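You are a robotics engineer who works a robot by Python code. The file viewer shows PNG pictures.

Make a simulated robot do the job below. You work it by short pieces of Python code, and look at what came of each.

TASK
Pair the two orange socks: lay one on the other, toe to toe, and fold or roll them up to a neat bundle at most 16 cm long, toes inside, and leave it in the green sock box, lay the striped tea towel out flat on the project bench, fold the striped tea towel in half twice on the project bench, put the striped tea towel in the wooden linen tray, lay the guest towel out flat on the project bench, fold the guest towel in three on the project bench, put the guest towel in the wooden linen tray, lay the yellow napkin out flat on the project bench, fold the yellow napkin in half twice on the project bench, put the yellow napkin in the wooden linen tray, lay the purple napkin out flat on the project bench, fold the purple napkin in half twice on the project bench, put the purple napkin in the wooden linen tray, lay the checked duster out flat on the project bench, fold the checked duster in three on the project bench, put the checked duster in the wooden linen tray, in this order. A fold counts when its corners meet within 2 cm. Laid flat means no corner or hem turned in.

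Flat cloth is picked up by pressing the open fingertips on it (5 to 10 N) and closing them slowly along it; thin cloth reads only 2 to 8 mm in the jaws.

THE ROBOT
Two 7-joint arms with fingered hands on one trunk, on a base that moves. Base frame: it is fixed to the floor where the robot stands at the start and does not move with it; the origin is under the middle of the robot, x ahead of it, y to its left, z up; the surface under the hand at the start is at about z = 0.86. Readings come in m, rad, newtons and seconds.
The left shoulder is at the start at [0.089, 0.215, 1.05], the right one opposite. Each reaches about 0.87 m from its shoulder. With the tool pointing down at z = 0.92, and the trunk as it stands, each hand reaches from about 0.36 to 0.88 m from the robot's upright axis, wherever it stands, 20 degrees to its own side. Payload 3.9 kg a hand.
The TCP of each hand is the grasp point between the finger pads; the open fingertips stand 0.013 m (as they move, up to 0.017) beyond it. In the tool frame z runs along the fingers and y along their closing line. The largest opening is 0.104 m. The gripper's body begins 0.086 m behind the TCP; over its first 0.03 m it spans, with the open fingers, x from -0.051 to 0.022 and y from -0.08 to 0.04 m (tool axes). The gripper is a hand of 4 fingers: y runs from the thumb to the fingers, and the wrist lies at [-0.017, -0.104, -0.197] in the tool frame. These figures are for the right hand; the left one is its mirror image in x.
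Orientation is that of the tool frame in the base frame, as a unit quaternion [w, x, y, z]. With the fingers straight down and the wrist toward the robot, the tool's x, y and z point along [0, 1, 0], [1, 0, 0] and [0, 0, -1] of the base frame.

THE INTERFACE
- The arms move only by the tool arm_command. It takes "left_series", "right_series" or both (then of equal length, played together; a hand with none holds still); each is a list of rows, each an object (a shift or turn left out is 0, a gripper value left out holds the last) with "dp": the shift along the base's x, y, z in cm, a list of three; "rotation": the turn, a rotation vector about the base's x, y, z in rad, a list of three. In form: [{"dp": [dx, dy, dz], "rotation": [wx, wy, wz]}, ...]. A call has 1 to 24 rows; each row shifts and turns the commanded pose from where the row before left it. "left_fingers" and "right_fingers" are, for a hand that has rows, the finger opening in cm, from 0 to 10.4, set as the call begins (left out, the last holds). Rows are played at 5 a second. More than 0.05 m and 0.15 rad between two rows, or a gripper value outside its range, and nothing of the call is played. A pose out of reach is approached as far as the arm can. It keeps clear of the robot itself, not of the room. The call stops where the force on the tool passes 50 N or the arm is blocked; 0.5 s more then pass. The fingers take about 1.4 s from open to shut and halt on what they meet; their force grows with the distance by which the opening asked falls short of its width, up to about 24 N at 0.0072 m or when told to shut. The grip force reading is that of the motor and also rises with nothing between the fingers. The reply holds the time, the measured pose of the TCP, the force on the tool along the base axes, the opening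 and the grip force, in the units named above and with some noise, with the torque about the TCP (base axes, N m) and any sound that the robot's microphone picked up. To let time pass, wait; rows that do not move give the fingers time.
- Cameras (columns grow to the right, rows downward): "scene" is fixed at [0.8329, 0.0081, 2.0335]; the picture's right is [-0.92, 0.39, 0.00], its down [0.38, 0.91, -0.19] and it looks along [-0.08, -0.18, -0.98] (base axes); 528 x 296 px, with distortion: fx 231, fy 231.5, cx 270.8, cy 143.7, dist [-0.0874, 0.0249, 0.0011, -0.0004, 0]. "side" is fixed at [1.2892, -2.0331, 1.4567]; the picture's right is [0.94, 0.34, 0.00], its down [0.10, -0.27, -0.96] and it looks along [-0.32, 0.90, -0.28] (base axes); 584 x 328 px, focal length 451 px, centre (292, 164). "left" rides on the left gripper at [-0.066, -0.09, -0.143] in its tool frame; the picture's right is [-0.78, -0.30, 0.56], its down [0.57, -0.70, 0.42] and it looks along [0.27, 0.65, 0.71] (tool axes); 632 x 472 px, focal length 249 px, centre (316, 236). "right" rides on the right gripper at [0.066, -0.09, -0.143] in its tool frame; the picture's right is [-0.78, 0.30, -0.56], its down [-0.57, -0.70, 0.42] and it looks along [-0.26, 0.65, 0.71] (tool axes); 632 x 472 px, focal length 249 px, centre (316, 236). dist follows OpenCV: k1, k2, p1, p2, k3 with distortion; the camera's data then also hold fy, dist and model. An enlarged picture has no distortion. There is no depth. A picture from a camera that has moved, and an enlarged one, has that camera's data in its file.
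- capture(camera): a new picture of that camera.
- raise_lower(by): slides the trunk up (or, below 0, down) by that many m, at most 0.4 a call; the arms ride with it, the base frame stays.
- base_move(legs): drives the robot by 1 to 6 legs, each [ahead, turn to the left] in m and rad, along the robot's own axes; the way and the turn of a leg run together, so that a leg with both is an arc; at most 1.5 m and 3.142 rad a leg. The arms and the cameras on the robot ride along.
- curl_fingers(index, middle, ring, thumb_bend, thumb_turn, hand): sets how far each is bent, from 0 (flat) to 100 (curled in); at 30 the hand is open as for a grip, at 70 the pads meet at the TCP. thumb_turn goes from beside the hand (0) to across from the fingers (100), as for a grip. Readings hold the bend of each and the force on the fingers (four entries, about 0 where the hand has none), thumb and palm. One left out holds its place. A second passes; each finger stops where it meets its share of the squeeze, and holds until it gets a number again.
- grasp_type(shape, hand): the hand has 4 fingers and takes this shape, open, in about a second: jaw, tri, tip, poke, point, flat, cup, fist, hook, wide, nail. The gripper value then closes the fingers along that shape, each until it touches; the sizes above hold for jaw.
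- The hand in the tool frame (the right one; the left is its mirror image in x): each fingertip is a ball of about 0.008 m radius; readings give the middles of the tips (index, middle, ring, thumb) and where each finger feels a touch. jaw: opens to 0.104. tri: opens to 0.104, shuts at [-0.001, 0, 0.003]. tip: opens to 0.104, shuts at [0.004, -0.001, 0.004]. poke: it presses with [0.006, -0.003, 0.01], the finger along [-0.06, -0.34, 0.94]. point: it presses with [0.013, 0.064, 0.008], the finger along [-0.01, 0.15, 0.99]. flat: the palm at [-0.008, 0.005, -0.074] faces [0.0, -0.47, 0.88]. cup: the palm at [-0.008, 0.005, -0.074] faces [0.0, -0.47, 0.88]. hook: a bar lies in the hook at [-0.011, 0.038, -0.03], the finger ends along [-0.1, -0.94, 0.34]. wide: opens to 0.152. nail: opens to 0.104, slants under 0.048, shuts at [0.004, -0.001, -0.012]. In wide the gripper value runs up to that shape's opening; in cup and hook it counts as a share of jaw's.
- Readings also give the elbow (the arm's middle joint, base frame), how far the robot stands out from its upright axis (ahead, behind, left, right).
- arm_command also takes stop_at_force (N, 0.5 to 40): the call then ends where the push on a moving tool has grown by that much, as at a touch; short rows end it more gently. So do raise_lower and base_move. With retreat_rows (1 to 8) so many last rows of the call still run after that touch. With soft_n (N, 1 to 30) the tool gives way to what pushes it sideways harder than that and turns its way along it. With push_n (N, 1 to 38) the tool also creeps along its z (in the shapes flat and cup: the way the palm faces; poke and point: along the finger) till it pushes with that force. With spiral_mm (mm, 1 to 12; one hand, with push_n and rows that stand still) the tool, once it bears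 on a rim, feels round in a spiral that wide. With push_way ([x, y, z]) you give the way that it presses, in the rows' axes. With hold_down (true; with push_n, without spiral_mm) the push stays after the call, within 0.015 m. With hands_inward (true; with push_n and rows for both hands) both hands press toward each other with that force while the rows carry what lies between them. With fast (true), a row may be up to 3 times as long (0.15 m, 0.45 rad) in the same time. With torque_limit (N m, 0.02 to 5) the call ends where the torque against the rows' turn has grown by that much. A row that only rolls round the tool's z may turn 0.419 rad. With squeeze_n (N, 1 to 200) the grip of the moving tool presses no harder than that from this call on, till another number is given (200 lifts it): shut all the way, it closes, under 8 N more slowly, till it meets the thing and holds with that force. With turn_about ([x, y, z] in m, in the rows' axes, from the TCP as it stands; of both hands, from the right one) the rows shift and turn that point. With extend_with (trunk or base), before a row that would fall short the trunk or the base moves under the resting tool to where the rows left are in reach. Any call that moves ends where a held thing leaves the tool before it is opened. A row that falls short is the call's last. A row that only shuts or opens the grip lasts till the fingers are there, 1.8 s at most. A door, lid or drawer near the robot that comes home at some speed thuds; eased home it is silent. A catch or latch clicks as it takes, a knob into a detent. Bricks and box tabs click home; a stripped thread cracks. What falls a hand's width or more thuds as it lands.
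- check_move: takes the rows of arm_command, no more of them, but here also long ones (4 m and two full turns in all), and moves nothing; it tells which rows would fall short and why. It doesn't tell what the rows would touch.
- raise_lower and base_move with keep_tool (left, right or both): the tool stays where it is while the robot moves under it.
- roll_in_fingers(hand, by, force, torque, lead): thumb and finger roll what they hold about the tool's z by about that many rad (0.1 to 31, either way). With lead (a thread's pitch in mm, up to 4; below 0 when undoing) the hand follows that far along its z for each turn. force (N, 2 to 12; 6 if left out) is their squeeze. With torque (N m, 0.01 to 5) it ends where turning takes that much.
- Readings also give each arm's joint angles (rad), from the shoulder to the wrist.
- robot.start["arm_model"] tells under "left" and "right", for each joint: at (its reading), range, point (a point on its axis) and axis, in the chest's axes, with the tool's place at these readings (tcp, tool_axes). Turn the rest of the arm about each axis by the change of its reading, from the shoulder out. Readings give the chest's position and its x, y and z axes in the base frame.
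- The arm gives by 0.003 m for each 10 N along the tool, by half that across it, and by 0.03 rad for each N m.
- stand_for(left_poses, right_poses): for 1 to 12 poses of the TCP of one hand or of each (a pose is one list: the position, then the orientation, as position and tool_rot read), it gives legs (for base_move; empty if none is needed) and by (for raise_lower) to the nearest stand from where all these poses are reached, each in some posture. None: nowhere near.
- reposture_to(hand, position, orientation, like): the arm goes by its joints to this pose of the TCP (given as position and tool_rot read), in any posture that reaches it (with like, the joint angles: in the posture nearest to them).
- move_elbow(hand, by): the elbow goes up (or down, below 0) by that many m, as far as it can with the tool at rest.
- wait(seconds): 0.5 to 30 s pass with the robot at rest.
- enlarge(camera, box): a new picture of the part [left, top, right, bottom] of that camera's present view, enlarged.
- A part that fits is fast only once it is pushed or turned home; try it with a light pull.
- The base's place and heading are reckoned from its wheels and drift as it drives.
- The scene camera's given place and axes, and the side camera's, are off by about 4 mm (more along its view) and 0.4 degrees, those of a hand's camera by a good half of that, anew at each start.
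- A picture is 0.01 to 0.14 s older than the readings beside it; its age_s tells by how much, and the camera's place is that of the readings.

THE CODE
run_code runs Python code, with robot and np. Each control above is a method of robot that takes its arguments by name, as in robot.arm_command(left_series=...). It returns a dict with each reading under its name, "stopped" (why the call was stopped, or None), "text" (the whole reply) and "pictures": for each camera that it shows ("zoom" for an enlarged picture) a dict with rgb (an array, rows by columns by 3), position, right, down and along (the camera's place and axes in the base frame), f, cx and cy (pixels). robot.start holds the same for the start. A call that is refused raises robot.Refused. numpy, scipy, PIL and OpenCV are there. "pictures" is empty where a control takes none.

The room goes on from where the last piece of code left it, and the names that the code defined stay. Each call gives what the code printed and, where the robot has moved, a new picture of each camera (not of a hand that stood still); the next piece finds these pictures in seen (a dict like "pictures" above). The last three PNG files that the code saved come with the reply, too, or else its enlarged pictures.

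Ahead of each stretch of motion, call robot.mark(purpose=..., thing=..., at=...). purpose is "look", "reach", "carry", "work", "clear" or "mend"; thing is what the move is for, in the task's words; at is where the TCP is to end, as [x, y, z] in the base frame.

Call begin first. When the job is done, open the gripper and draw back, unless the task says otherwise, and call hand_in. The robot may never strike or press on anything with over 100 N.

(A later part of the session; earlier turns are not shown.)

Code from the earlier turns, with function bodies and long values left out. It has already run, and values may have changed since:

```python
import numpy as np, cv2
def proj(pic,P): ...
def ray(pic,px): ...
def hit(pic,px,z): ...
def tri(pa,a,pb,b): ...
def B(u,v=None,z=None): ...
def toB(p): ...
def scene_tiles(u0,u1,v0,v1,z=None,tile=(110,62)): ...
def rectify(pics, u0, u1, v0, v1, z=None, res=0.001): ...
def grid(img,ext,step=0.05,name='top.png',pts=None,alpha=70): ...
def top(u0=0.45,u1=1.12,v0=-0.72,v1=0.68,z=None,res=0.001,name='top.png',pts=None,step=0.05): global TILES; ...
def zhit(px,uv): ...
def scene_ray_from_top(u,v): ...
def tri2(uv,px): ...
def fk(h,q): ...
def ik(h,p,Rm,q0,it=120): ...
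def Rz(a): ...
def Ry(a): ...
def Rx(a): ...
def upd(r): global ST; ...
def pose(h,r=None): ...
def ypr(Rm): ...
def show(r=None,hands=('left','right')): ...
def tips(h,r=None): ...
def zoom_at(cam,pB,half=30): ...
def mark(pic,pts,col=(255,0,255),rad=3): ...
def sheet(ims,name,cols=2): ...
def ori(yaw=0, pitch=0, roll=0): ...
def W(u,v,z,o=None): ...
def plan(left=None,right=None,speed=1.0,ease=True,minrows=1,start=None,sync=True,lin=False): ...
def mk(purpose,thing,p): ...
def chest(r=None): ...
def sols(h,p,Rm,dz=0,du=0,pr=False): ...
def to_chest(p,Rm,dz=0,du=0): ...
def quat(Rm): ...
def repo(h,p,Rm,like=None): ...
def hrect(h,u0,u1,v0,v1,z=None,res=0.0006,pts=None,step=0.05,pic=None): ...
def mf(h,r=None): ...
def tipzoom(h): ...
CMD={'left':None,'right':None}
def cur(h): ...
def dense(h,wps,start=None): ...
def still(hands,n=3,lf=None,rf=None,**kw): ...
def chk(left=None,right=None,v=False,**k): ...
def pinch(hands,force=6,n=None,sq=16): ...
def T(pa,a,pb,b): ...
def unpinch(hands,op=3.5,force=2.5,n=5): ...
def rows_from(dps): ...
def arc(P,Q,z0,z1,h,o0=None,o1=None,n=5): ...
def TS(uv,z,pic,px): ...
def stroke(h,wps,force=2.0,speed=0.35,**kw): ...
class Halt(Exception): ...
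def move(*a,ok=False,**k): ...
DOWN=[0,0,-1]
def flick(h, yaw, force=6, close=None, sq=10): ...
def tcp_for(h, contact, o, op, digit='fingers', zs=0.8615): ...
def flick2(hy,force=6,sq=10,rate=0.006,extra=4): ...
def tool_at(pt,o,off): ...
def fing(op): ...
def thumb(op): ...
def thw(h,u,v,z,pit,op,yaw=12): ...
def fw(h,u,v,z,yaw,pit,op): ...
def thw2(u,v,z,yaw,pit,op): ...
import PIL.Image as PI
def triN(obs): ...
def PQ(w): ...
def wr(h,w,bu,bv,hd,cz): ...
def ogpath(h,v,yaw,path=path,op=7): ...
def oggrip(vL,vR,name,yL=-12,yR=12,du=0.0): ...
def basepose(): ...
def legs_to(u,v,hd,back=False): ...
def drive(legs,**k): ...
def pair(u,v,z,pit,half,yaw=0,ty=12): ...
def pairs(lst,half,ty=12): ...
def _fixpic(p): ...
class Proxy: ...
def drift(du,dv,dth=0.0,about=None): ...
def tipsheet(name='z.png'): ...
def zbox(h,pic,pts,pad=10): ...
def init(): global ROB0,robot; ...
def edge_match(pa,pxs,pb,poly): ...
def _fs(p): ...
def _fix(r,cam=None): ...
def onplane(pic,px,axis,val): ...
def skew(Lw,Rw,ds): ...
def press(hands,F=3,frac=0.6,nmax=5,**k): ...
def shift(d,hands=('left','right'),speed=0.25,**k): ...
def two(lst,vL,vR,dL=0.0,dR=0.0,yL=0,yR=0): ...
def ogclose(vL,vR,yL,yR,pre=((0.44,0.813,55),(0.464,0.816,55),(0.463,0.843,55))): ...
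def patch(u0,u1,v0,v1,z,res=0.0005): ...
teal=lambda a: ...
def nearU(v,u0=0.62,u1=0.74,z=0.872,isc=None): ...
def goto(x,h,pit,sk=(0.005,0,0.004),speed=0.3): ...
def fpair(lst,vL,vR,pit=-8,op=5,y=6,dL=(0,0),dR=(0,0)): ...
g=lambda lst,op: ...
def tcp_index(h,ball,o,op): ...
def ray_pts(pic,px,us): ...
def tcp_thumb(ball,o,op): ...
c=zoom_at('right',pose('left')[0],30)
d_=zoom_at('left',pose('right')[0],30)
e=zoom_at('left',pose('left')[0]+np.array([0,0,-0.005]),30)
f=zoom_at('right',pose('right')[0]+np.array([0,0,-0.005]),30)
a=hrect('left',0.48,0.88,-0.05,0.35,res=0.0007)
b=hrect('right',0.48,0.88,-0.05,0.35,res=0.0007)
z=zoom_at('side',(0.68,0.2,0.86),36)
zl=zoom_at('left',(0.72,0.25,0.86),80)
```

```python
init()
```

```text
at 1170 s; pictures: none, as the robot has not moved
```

```python
init()
mk('reach','yellow napkin',(0.56,0.26,0.875))
Lw,Rw=fpair([(0.60,0.90),(0.588,0.8725)],0.258,0.022,pit=-8,op=6,y=4)
Ls,Rs=fpair([(0.50,0.87)],0.258,0.022,pit=-8,op=6,y=4)
if chk(Lw+Ls,Rw+Rs):
    r=move(Lw,Rw,speed=0.5,lf=6,rf=6)
    mk('work','yellow napkin',(0.47,0.26,0.875))
    press(['left','right'],3.5)
    print(tips('left'),tips('right'))
    shift({'left':(-0.086,0.001,0),'right':(-0.091,-0.001,0)},speed=0.3,push_n=3.5,push_way=DOWN)
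    show(); print(tips('left'),tips('right'))
    top(0.40,0.90,-0.15,0.42,res=0.0007)
    z=zoom_at('side',(0.47,0.1,0.86),30)
    zl=zoom_at('left',(0.47,0.2,0.86),120); zr=zoom_at('right',(0.47,0.08,0.86),120)
    sheet([PI.fromarray(x['rgb']) for x in (zl,zr,z)],'look.png')
```

```text
press [([0.548, 0.2606, 0.8783], 3.3), ([0.55, 0.0204, 0.879], 3.8)]
[[0.58308519 0.24796446 0.86924962]
 [0.58579489 0.26882893 0.86910233]
 [0.58716134 0.29078101 0.87338819]
 [0.51006693 0.26293715 0.88045015]] [[ 0.58604357  0.03361718  0.8705747 ]
 [ 0.5875812   0.01247396  0.86984013]
 [ 0.59003347 -0.00961195  0.87393513]
 [ 0.51114284  0.0174517   0.88186091]]
t 1175.7 stopped None
 left  p [0.4651 0.2627 0.8797] ypr [-4.   7.7  0.2] F [ 0.7 -0.9  3.6] open 0.0598 gf 0.0 ff [0.1, 0.0, 0.0, 0.0, 0.1, 0.0] elb [0.24 0.6  1.14]
 right p [0.4588 0.019  0.8772] ypr [4.2 7.8 0.2] F [1.8 0.  2.4] open 0.0599 gf 0.0 ff [0.1, 0.0, 0.1, 0.0, 0.1, 0.1] elb [ 0.36 -0.32  1.22]
[[0.5001932  0.24999641 0.87067328]
 [0.50296274 0.27085322 0.87055916]
 [0.50438687 0.29279515 0.87487813]
 [0.42720477 0.26516197 0.88180856]] [[ 0.49485038  0.03226849  0.86867979]
 [ 0.49638222  0.01112661  0.86789583]
 [ 0.49884496 -0.01096817  0.87193632]
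 [ 0.41998597  0.01609059  0.88018698]]
at 1176 s; pictures: scene, right, left, side, top.png, look.png
```

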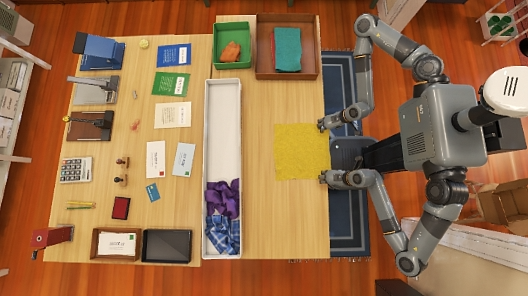

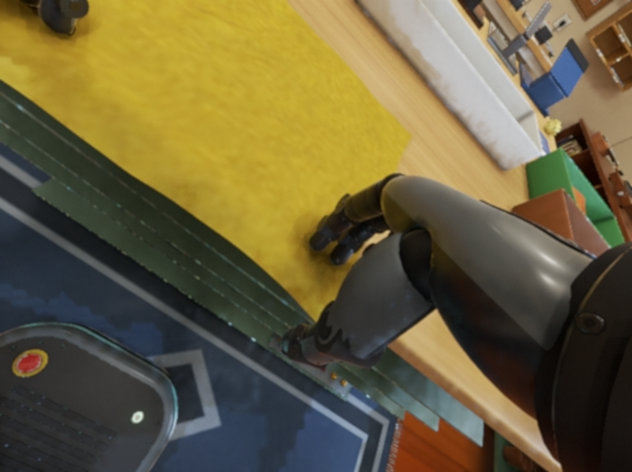

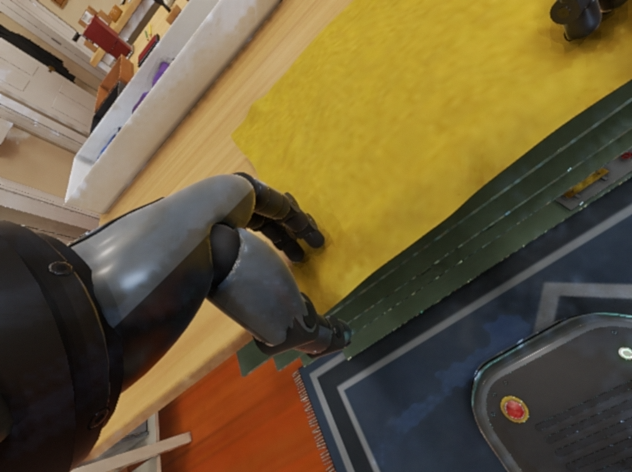

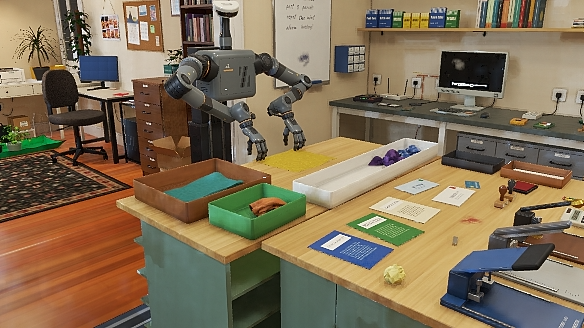

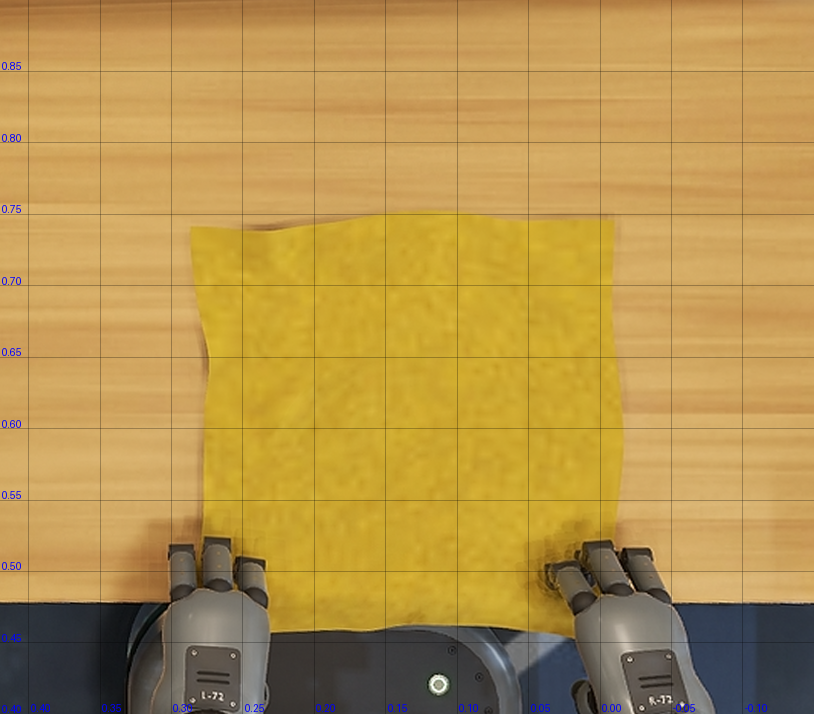

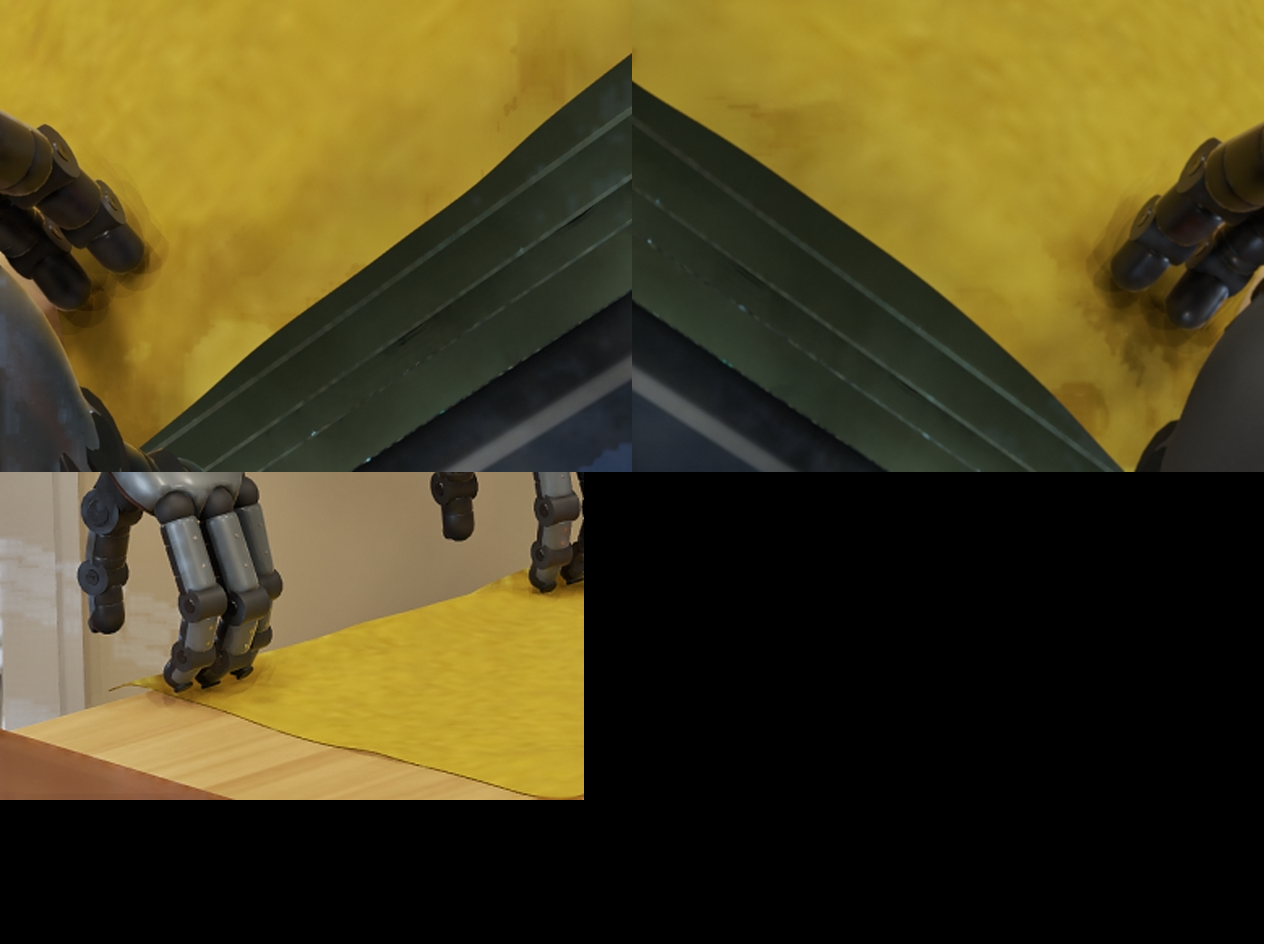

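```python
init()
mk('work','yellow napkin',(0.457,0.262,0.878))
shift({'left':(-0.009,0.0,0),'right':(-0.005,0.0,0)},speed=0.2,push_n=3.5,push_way=DOWN)
vL,vR=0.262,0.007
p3=[(0.418,0.897,-2),(0.407,0.878,20),(0.405,0.838,42),(0.44,0.812,54),(0.464,0.814,55),(0.463,0.832,55)]
Lw=ogpath('left',vL,-4,p3); Rw=ogpath('right',vR,4,p3)
if chk(Lw,Rw):
    mk('reach','yellow napkin',Lw[-1][0])
    r=move(Lw,Rw,speed=0.55,lf=7,rf=7)
    show(); print(tips('left'),tips('right'))
    zl=zoom_at('left',(0.46,vL,0.855),90); zr=zoom_at('right',(0.46,vR,0.855),90)
    z=zoom_at('side',(0.47,0.05,0.86),25)
    sheet([PI.fromarray(x['rgb']) for x in (zl,zr,z)],'look.png')
    top(0.40,0.90,-0.15,0.42,res=0.0007)
```

```text
t 1180.8 stopped None
 left  p [0.4845 0.2596 0.8693] ypr [ -3.7 -54.6  -0.2] F [-0.3 -0.   0.2] open 0.0707 gf 0.1 ff [0.1, 0.0, 0.1, 0.1, 0.0, 0.1] elb [0.18 0.57 1.08]
 right p [0.4854 0.009  0.8696] ypr [  3.9 -54.7  -0.2] F [ 0.3 -1.4 -0.1] open 0.0699 gf 0.1 ff [0.1, 0.1, 0.0, 0.1, 0.0, 0.1] elb [ 0.32 -0.29  1.1 ]
[[0.51189568 0.24642955 0.90214776]
 [0.51368817 0.26876051 0.902643  ]
 [0.51154092 0.29146402 0.90447602]
 [0.46201935 0.26100078 0.83170401]] [[ 5.12039811e-01  2.20197001e-02  9.01473769e-01]
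 [ 5.13826786e-01  4.92809811e-04  9.02596140e-01]
 [ 5.11708418e-01 -2.19856506e-02  9.05049980e-01]
 [ 4.62678978e-01  7.02912942e-03  8.31689523e-01]]
at 1181 s; pictures: scene, right, left, side, look.png, top.png
```

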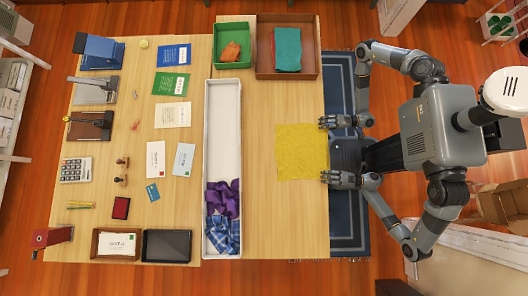

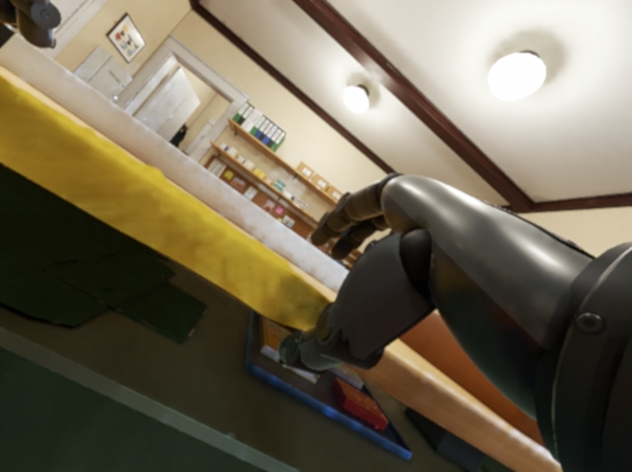

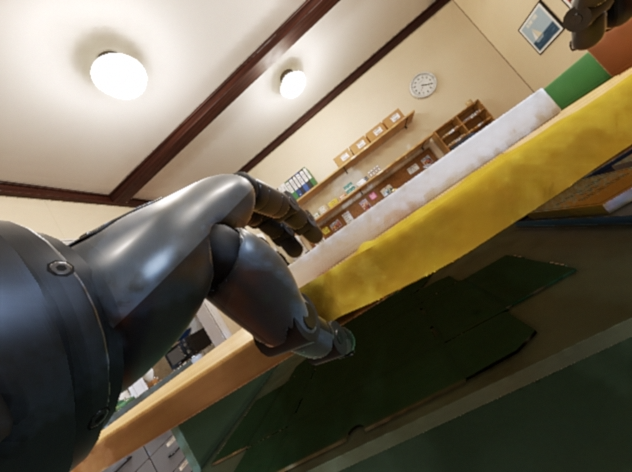

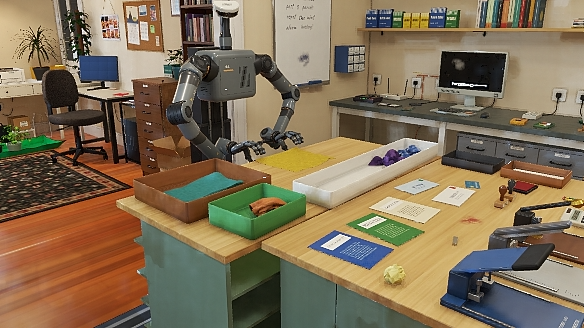

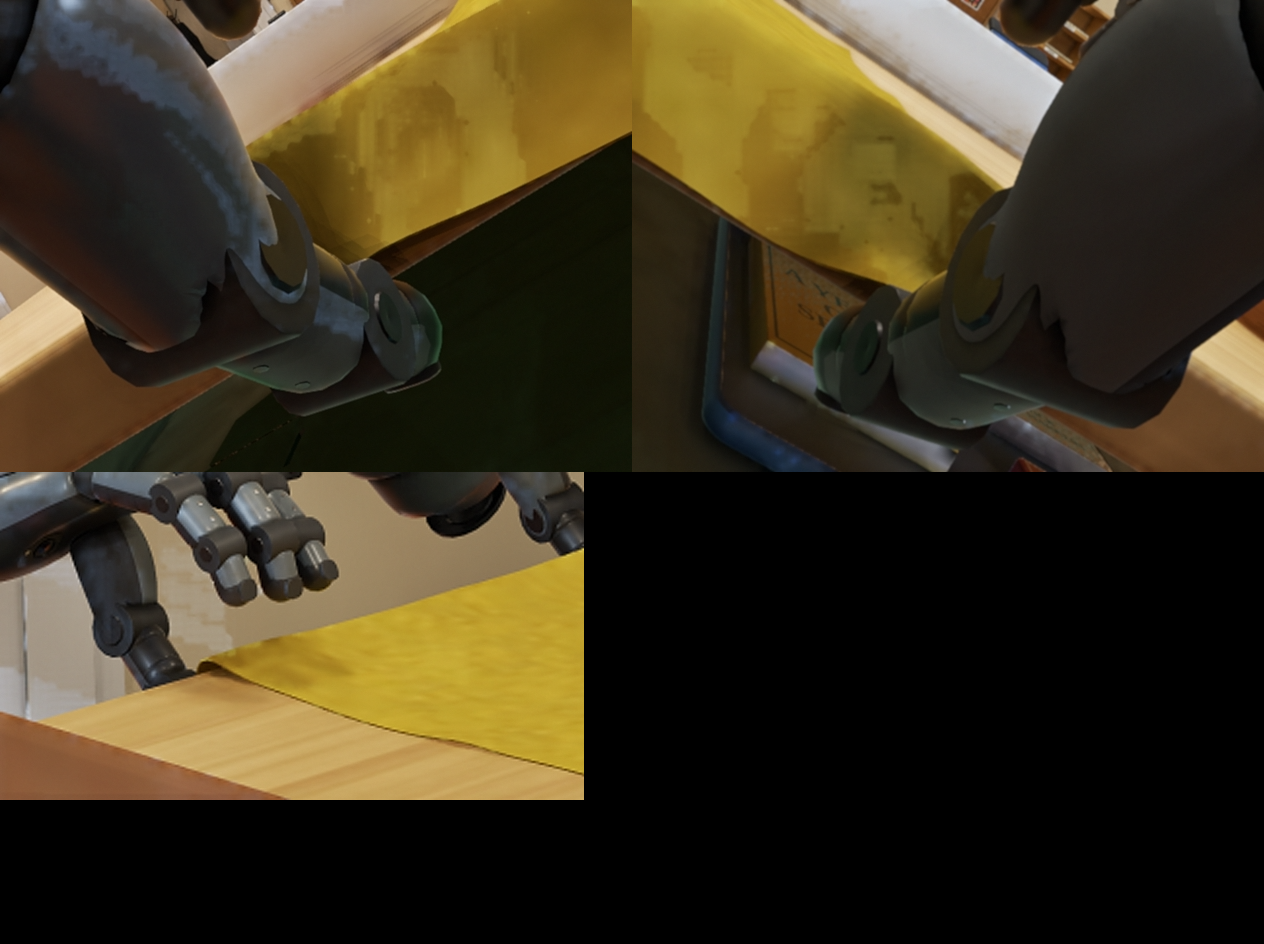

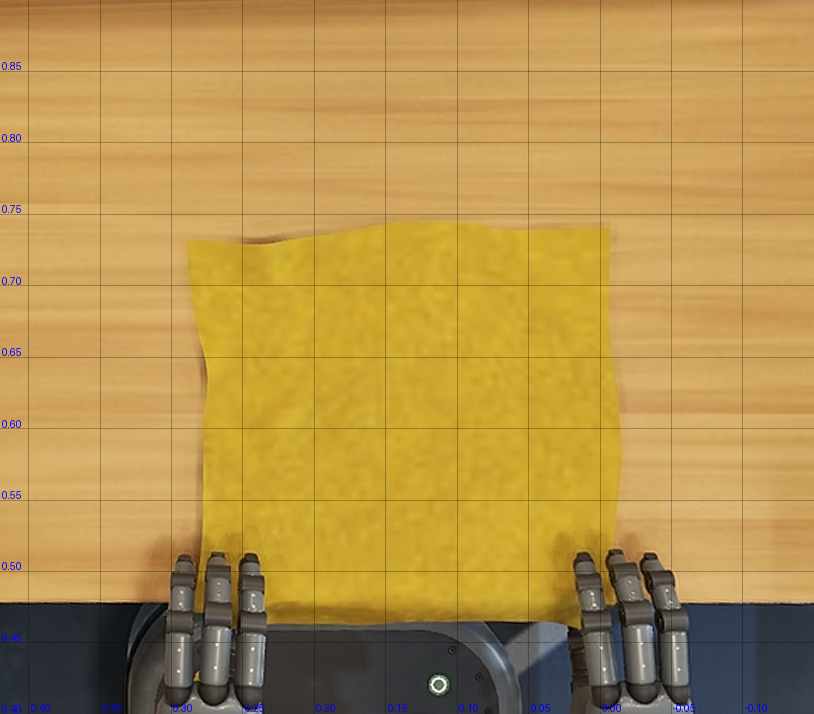

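```python
init()
zsL=zoom_at('scene',(0.465,0.22,0.845),14); zsR=zoom_at('scene',(0.465,0.04,0.845),14)
zl=zoom_at('left',(0.463,0.25,0.842),45); zr=zoom_at('right',(0.463,0.02,0.842),45)
sheet([PI.fromarray(x['rgb']) for x in (zl,zr,zsL,zsR)],'look.png')
```

```text
at 1181 s; pictures: look.png
```

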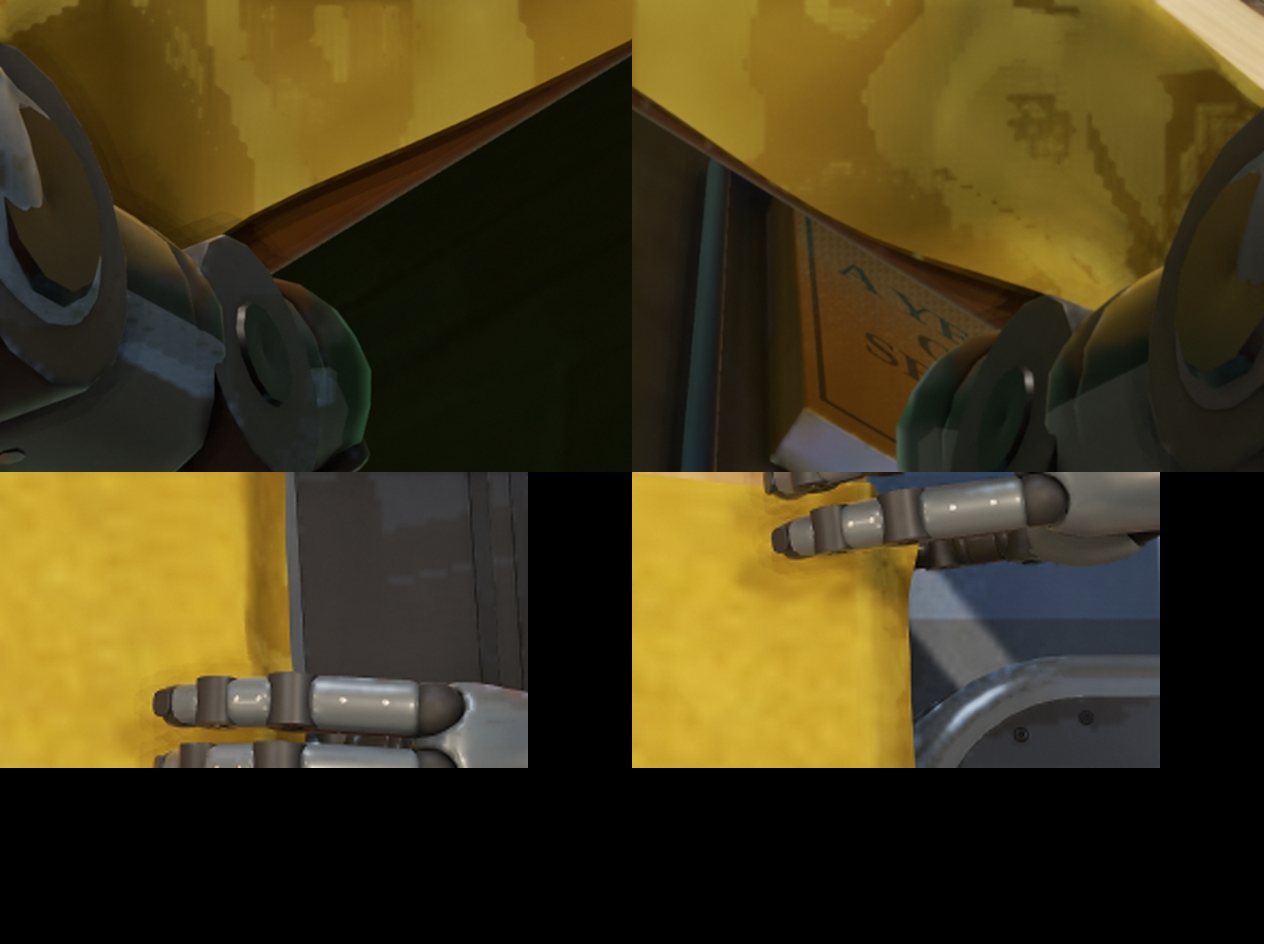

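```python
init()
print('L hem',edge_match(zl,[(250,218),(330,178),(420,140)],zsL,[(292,200),(289,150),(286,80),(285,0)]))
print('R hem',edge_match(zr,[(430,298),(340,278),(250,243)],zsR,[(285,75),(278,110),(277,160),(281,250)]))
for u in (0.456,0.46,0.464,0.468): print(u,onplane(zl,(250,218),0,u),onplane(zr,(430,298),0,u))
print('bench lower edge',onplane(zl,(400,197),0,0.478),onplane(zr,(300,277),0,0.478))
```

```text
L hem [[0.457 0.242 0.849]
 [0.459 0.238 0.847]
 [0.459 0.234 0.846]]
R hem [[0.457 0.011 0.844]
 [0.458 0.019 0.841]
 [0.459 0.026 0.84 ]]
0.456 [0.456 0.252 0.848] [0.456 0.012 0.844]
0.46 [0.46  0.253 0.847] [0.46  0.01  0.843]
0.464 [0.464 0.255 0.847] [0.464 0.009 0.843]
0.468 [0.468 0.256 0.846] [0.468 0.007 0.842]
bench lower edge [0.478 0.246 0.838] [0.478 0.015 0.835]
at 1181 s; pictures: none, as the robot has not moved
```

```python
init()
mk('reach','yellow napkin',(0.475,vL,0.88))
g=lambda v,y,lst,op:[thw2(u,v,z,y,p,op) for u,z,p in lst]
s=[(0.466,0.846,55),(0.466,0.860,55)]
r=move(g(vL,-4,s,3.5),g(vR,4,s,3.5),minrows=2,speed=0.3,lf=3.5,rf=3.5)
s=[(0.470,0.873,55)]
r=move(g(vL,-4,s,0),g(vR,4,s,0),minrows=2,hold=4,squeeze_n=18,lf=0,rf=0)
show(); print(tips('left'),tips('right'))
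zl=zoom_at('left',pose('left')[0],70); zr=zoom_at('right',pose('right')[0],70)
sheet([PI.fromarray(x['rgb']) for x in (zl,zr)],'look.png')
top(0.40,0.90,-0.15,0.42,res=0.0007)
```

```text
t 1183.6 stopped None
 left  p [0.475  0.2611 0.883 ] ypr [ -3.7 -55.3  -0.3] F [ 0.2 -0.  -0.1] open 0.0001 gf 5.7 ff [0.0, 0.0, 0.0, 0.1, 0.0, 0.0] elb [0.18 0.57 1.09]
 right p [0.4744 0.0079 0.8807] ypr [  3.6 -54.8   0.7] F [ 0.9 -0.4  0.6] open 0.0001 gf 12.4 ff [0.1, 0.0, 0.1, 0.0, 1.3, 0.0] elb [ 0.31 -0.3   1.1 ]
[[0.4812676  0.2533226  0.88304267]
 [0.48190786 0.27242303 0.8824919 ]
 [0.47756753 0.29047859 0.88436227]
 [0.47298339 0.26139073 0.87307637]] [[ 0.48115438  0.01477822  0.8819118 ]
 [ 0.48227923 -0.00267747  0.88055035]
 [ 0.4782209  -0.02062011  0.88065776]
 [ 0.4721651   0.00769634  0.86860805]]
at 1186 s; pictures: scene, right, left, side, look.png, top.png
```

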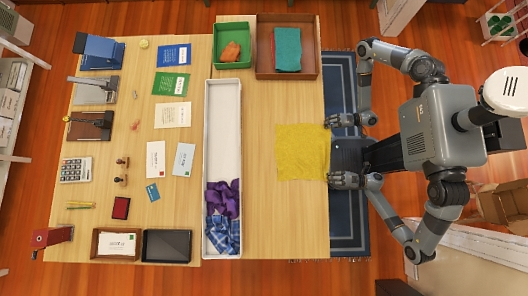

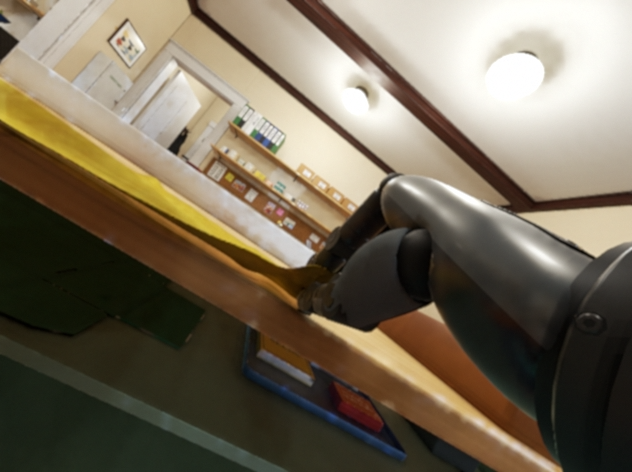

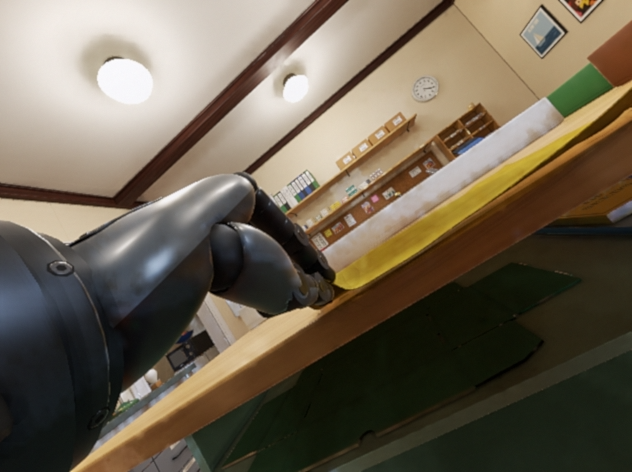

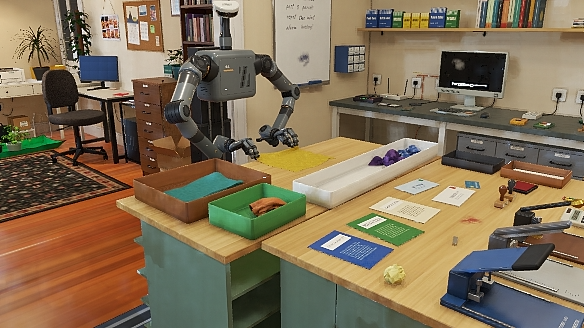

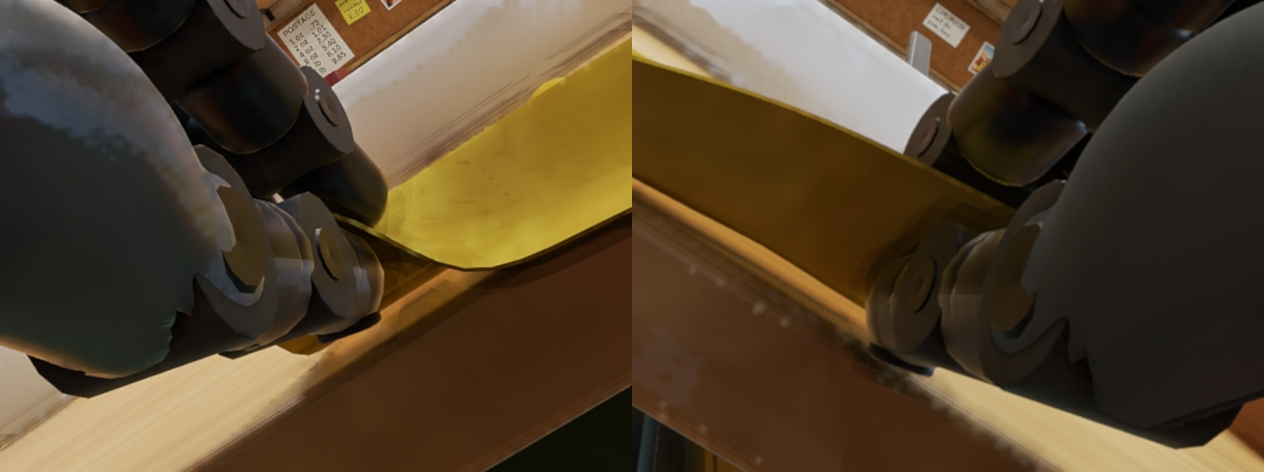

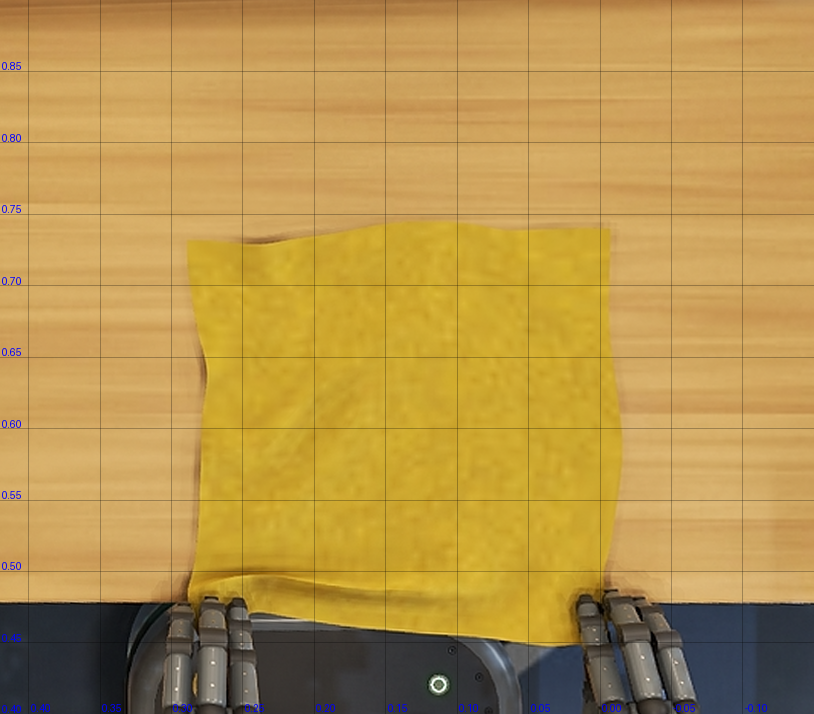

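```python
init()
for px in ((340,215),(380,232),(420,255),(470,268)):
    print(px,[tuple(np.round(onplane(zl,px,1,v),4)) for v in (0.255,0.245)])
zl2=zoom_at('left',pose('left')[0],30); zr2=zoom_at('right',pose('left')[0],30); zs=zoom_at('scene',pose('left')[0],10); z=zoom_at('side',pose('left')[0],10)
sheet([PI.fromarray(x['rgb']) for x in (zl2,zr2,zs,z)],'look.png')
```

```text
(340, 215) [(np.float64(0.473), np.float64(0.255), np.float64(0.884)), (np.float64(0.437), np.float64(0.245), np.float64(0.886))]
(380, 232) [(np.float64(0.488), np.float64(0.255), np.float64(0.877)), (np.float64(0.449), np.float64(0.245), np.float64(0.88))]
(420, 255) [(np.float64(0.504), np.float64(0.255), np.float64(0.869)), (np.float64(0.461), np.float64(0.245), np.float64(0.874))]
(470, 268) [(np.float64(0.535), np.float64(0.255), np.float64(0.858)), (np.float64(0.485), np.float64(0.245), np.float64(0.865))]
at 1187 s; pictures: look.png
```

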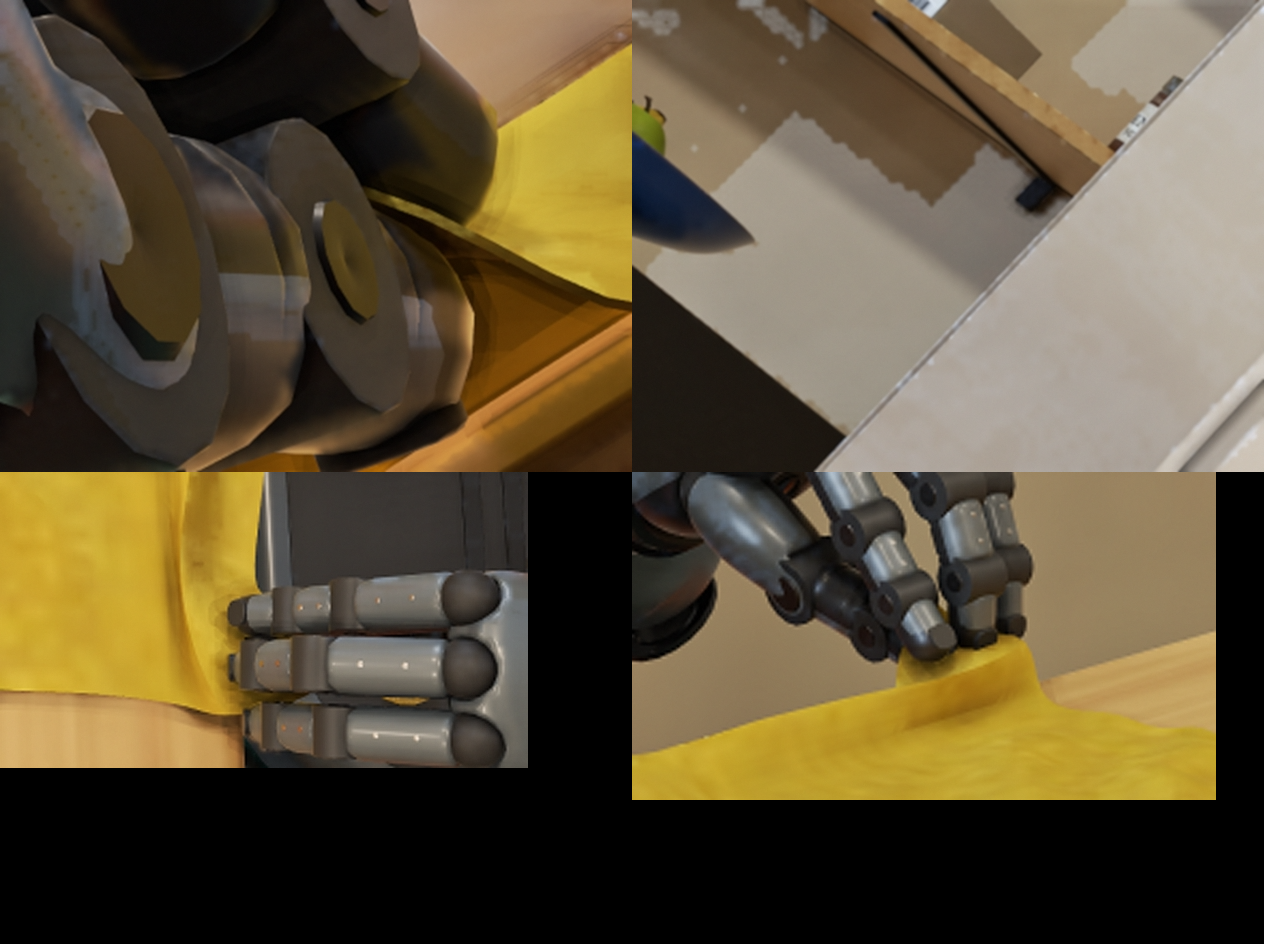

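```python
init()
path=[(0.489,0.915,48),(0.528,0.955,33),(0.573,0.988,15),(0.622,0.985,-5),(0.665,0.955,-20),(0.695,0.912,-30)]
Lw=[W(u+0.006*i/5,0.262,z+0.004*min(i,1)*(5-i)/4,ori(-4,p)) for i,(u,z,p) in enumerate(path)]
Rw=[W(u,0.007,z,ori(4,p)) for u,z,p in path]
if chk(Lw+[W(0.72,0.262,0.884,ori(-4,-33))],Rw+[W(0.712,0.007,0.884,ori(4,-33))]):
    mk('work','yellow napkin',Lw[-1][0])
    r=move(Lw,Rw,speed=0.4)
    show()
    top(0.45,0.90,-0.15,0.42,res=0.0007)
    zl=zoom_at('left',pose('left')[0],110); zr=zoom_at('right',pose('right')[0],110); z=zoom_at('side',(0.66,0.1,0.88),36)
    sheet([PI.fromarray(x['rgb']) for x in (zl,zr,z)],'look.png')
```

```text
t 1193.2 stopped None
 left  p [0.6992 0.2619 0.9108] ypr [-4.2 30.3  0.2] F [ 0.8 -1.  -0.7] open 0.0001 gf 17.9 ff [0.0, 0.1, 0.0, 0.1, 0.0, 0.1] elb [0.42 0.48 1.16]
 right p [0.6972 0.0085 0.9102] ypr [ 4.3 30.2  0.8] F [-0.9  1.8  0.1] open 0.0001 gf 17.9 ff [0.0, 0.0, 0.0, 0.1, 0.0, 0.1] elb [ 0.45 -0.22  1.25]
at 1195 s; pictures: scene, right, left, side, top.png, look.png
```

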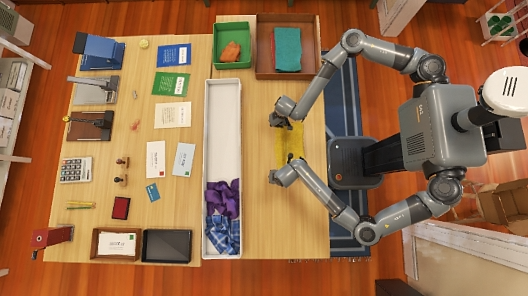

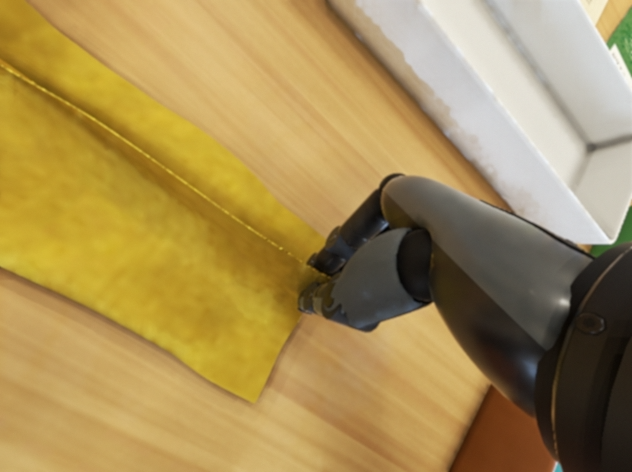

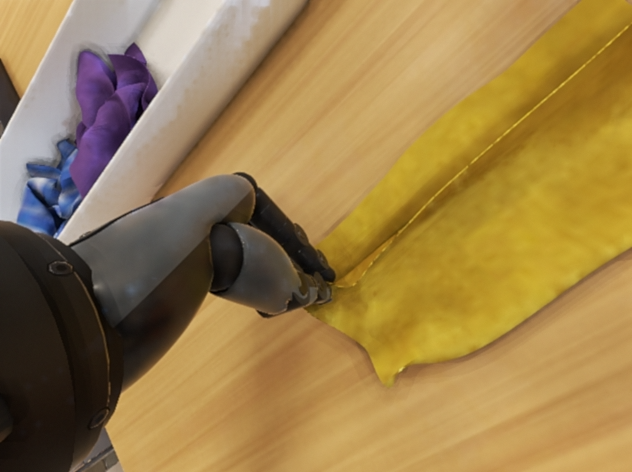

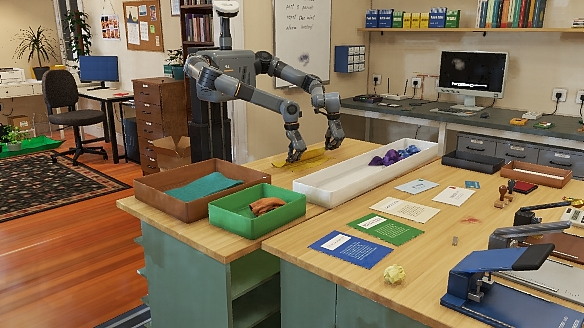

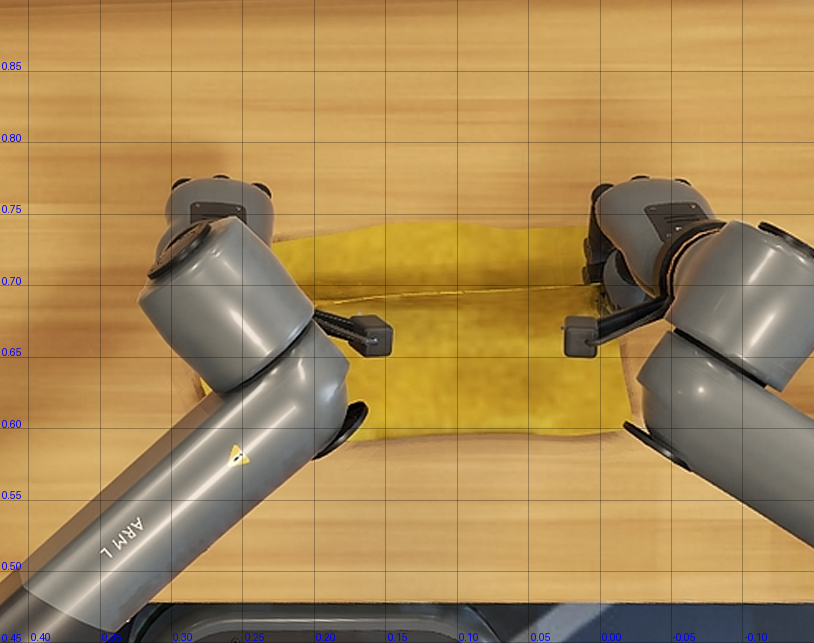

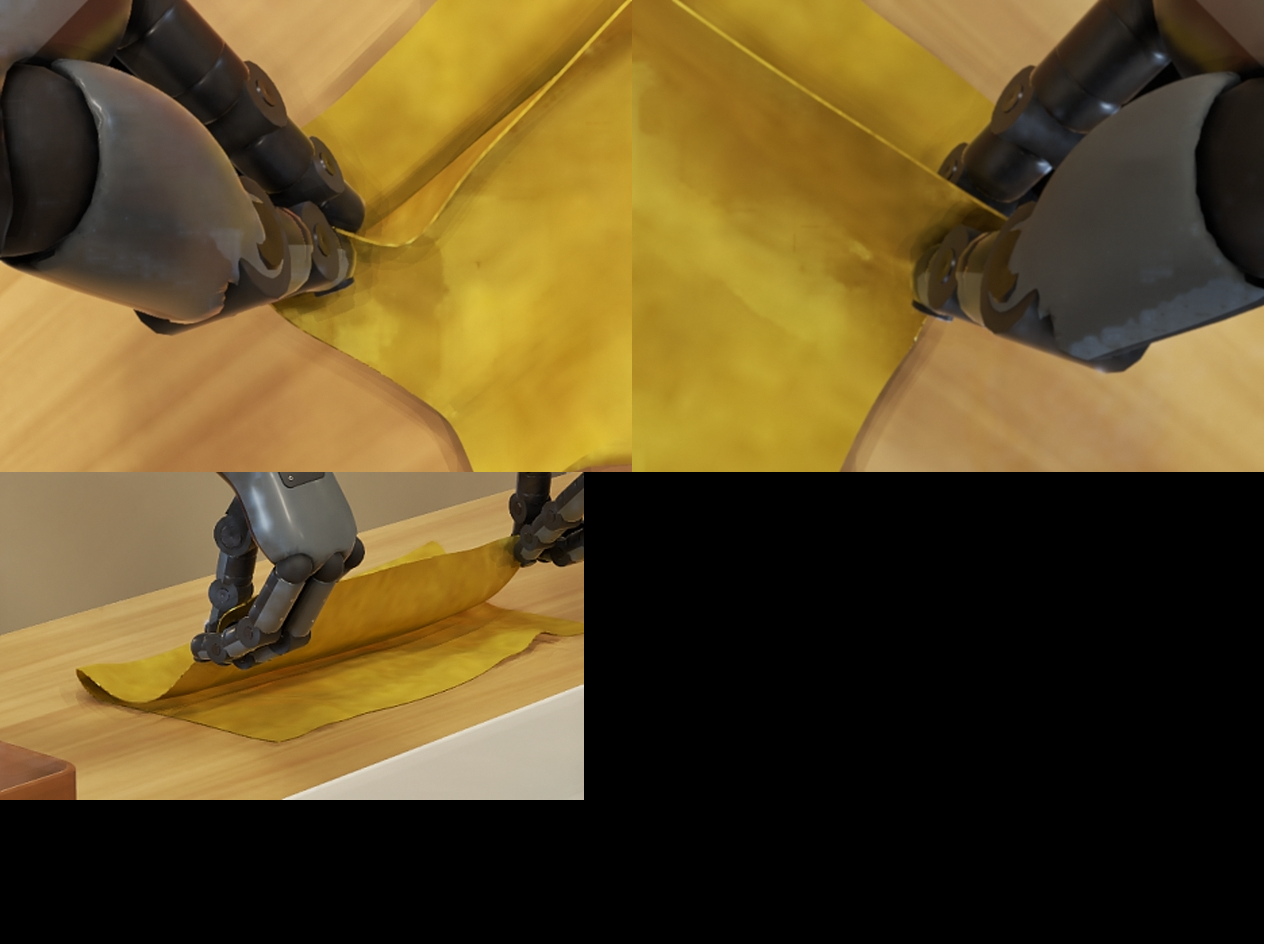

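```python
init()
Lw=[W(0.712,0.262,0.896,ori(-4,-37)),W(0.723,0.262,0.884,ori(-4,-42))]
Rw=[W(0.704,0.009,0.896,ori(4,-37)),W(0.712,0.010,0.884,ori(4,-42))]
if chk(Lw,Rw):
    mk('work','yellow napkin',Lw[-1][0])
    r=move(Lw,Rw,speed=0.25)
    show()
    top(0.45,0.90,-0.15,0.42,res=0.0007)
    zl=zoom_at('left',pose('left')[0],110); zr=zoom_at('right',pose('right')[0],110); z=zoom_at('side',(0.68,0.0,0.88),20); z2=zoom_at('side',(0.70,0.26,0.88),18)
    sheet([PI.fromarray(x['rgb']) for x in (zl,zr,z,z2)],'look.png')
```

```text
t 1199.5 stopped None
 left  p [0.7241 0.2634 0.8848] ypr [-4.1 41.9 -0.4] F [-0.4 -0.6  0. ] open 0.0001 gf 17.7 ff [0.0, 0.0, 0.0, 0.0, 0.0, 0.1] elb [0.45 0.39 1.17]
 right p [0.7102 0.0078 0.8841] ypr [ 3.7 41.7 -0.4] F [ 1.2  0.7 -0.3] open 0.0001 gf 18.1 ff [0.0, 0.0, 0.0, 0.1, 0.0, 0.0] elb [ 0.47 -0.15  1.22]
at 1201 s; pictures: scene, right, left, side, top.png, look.png
```

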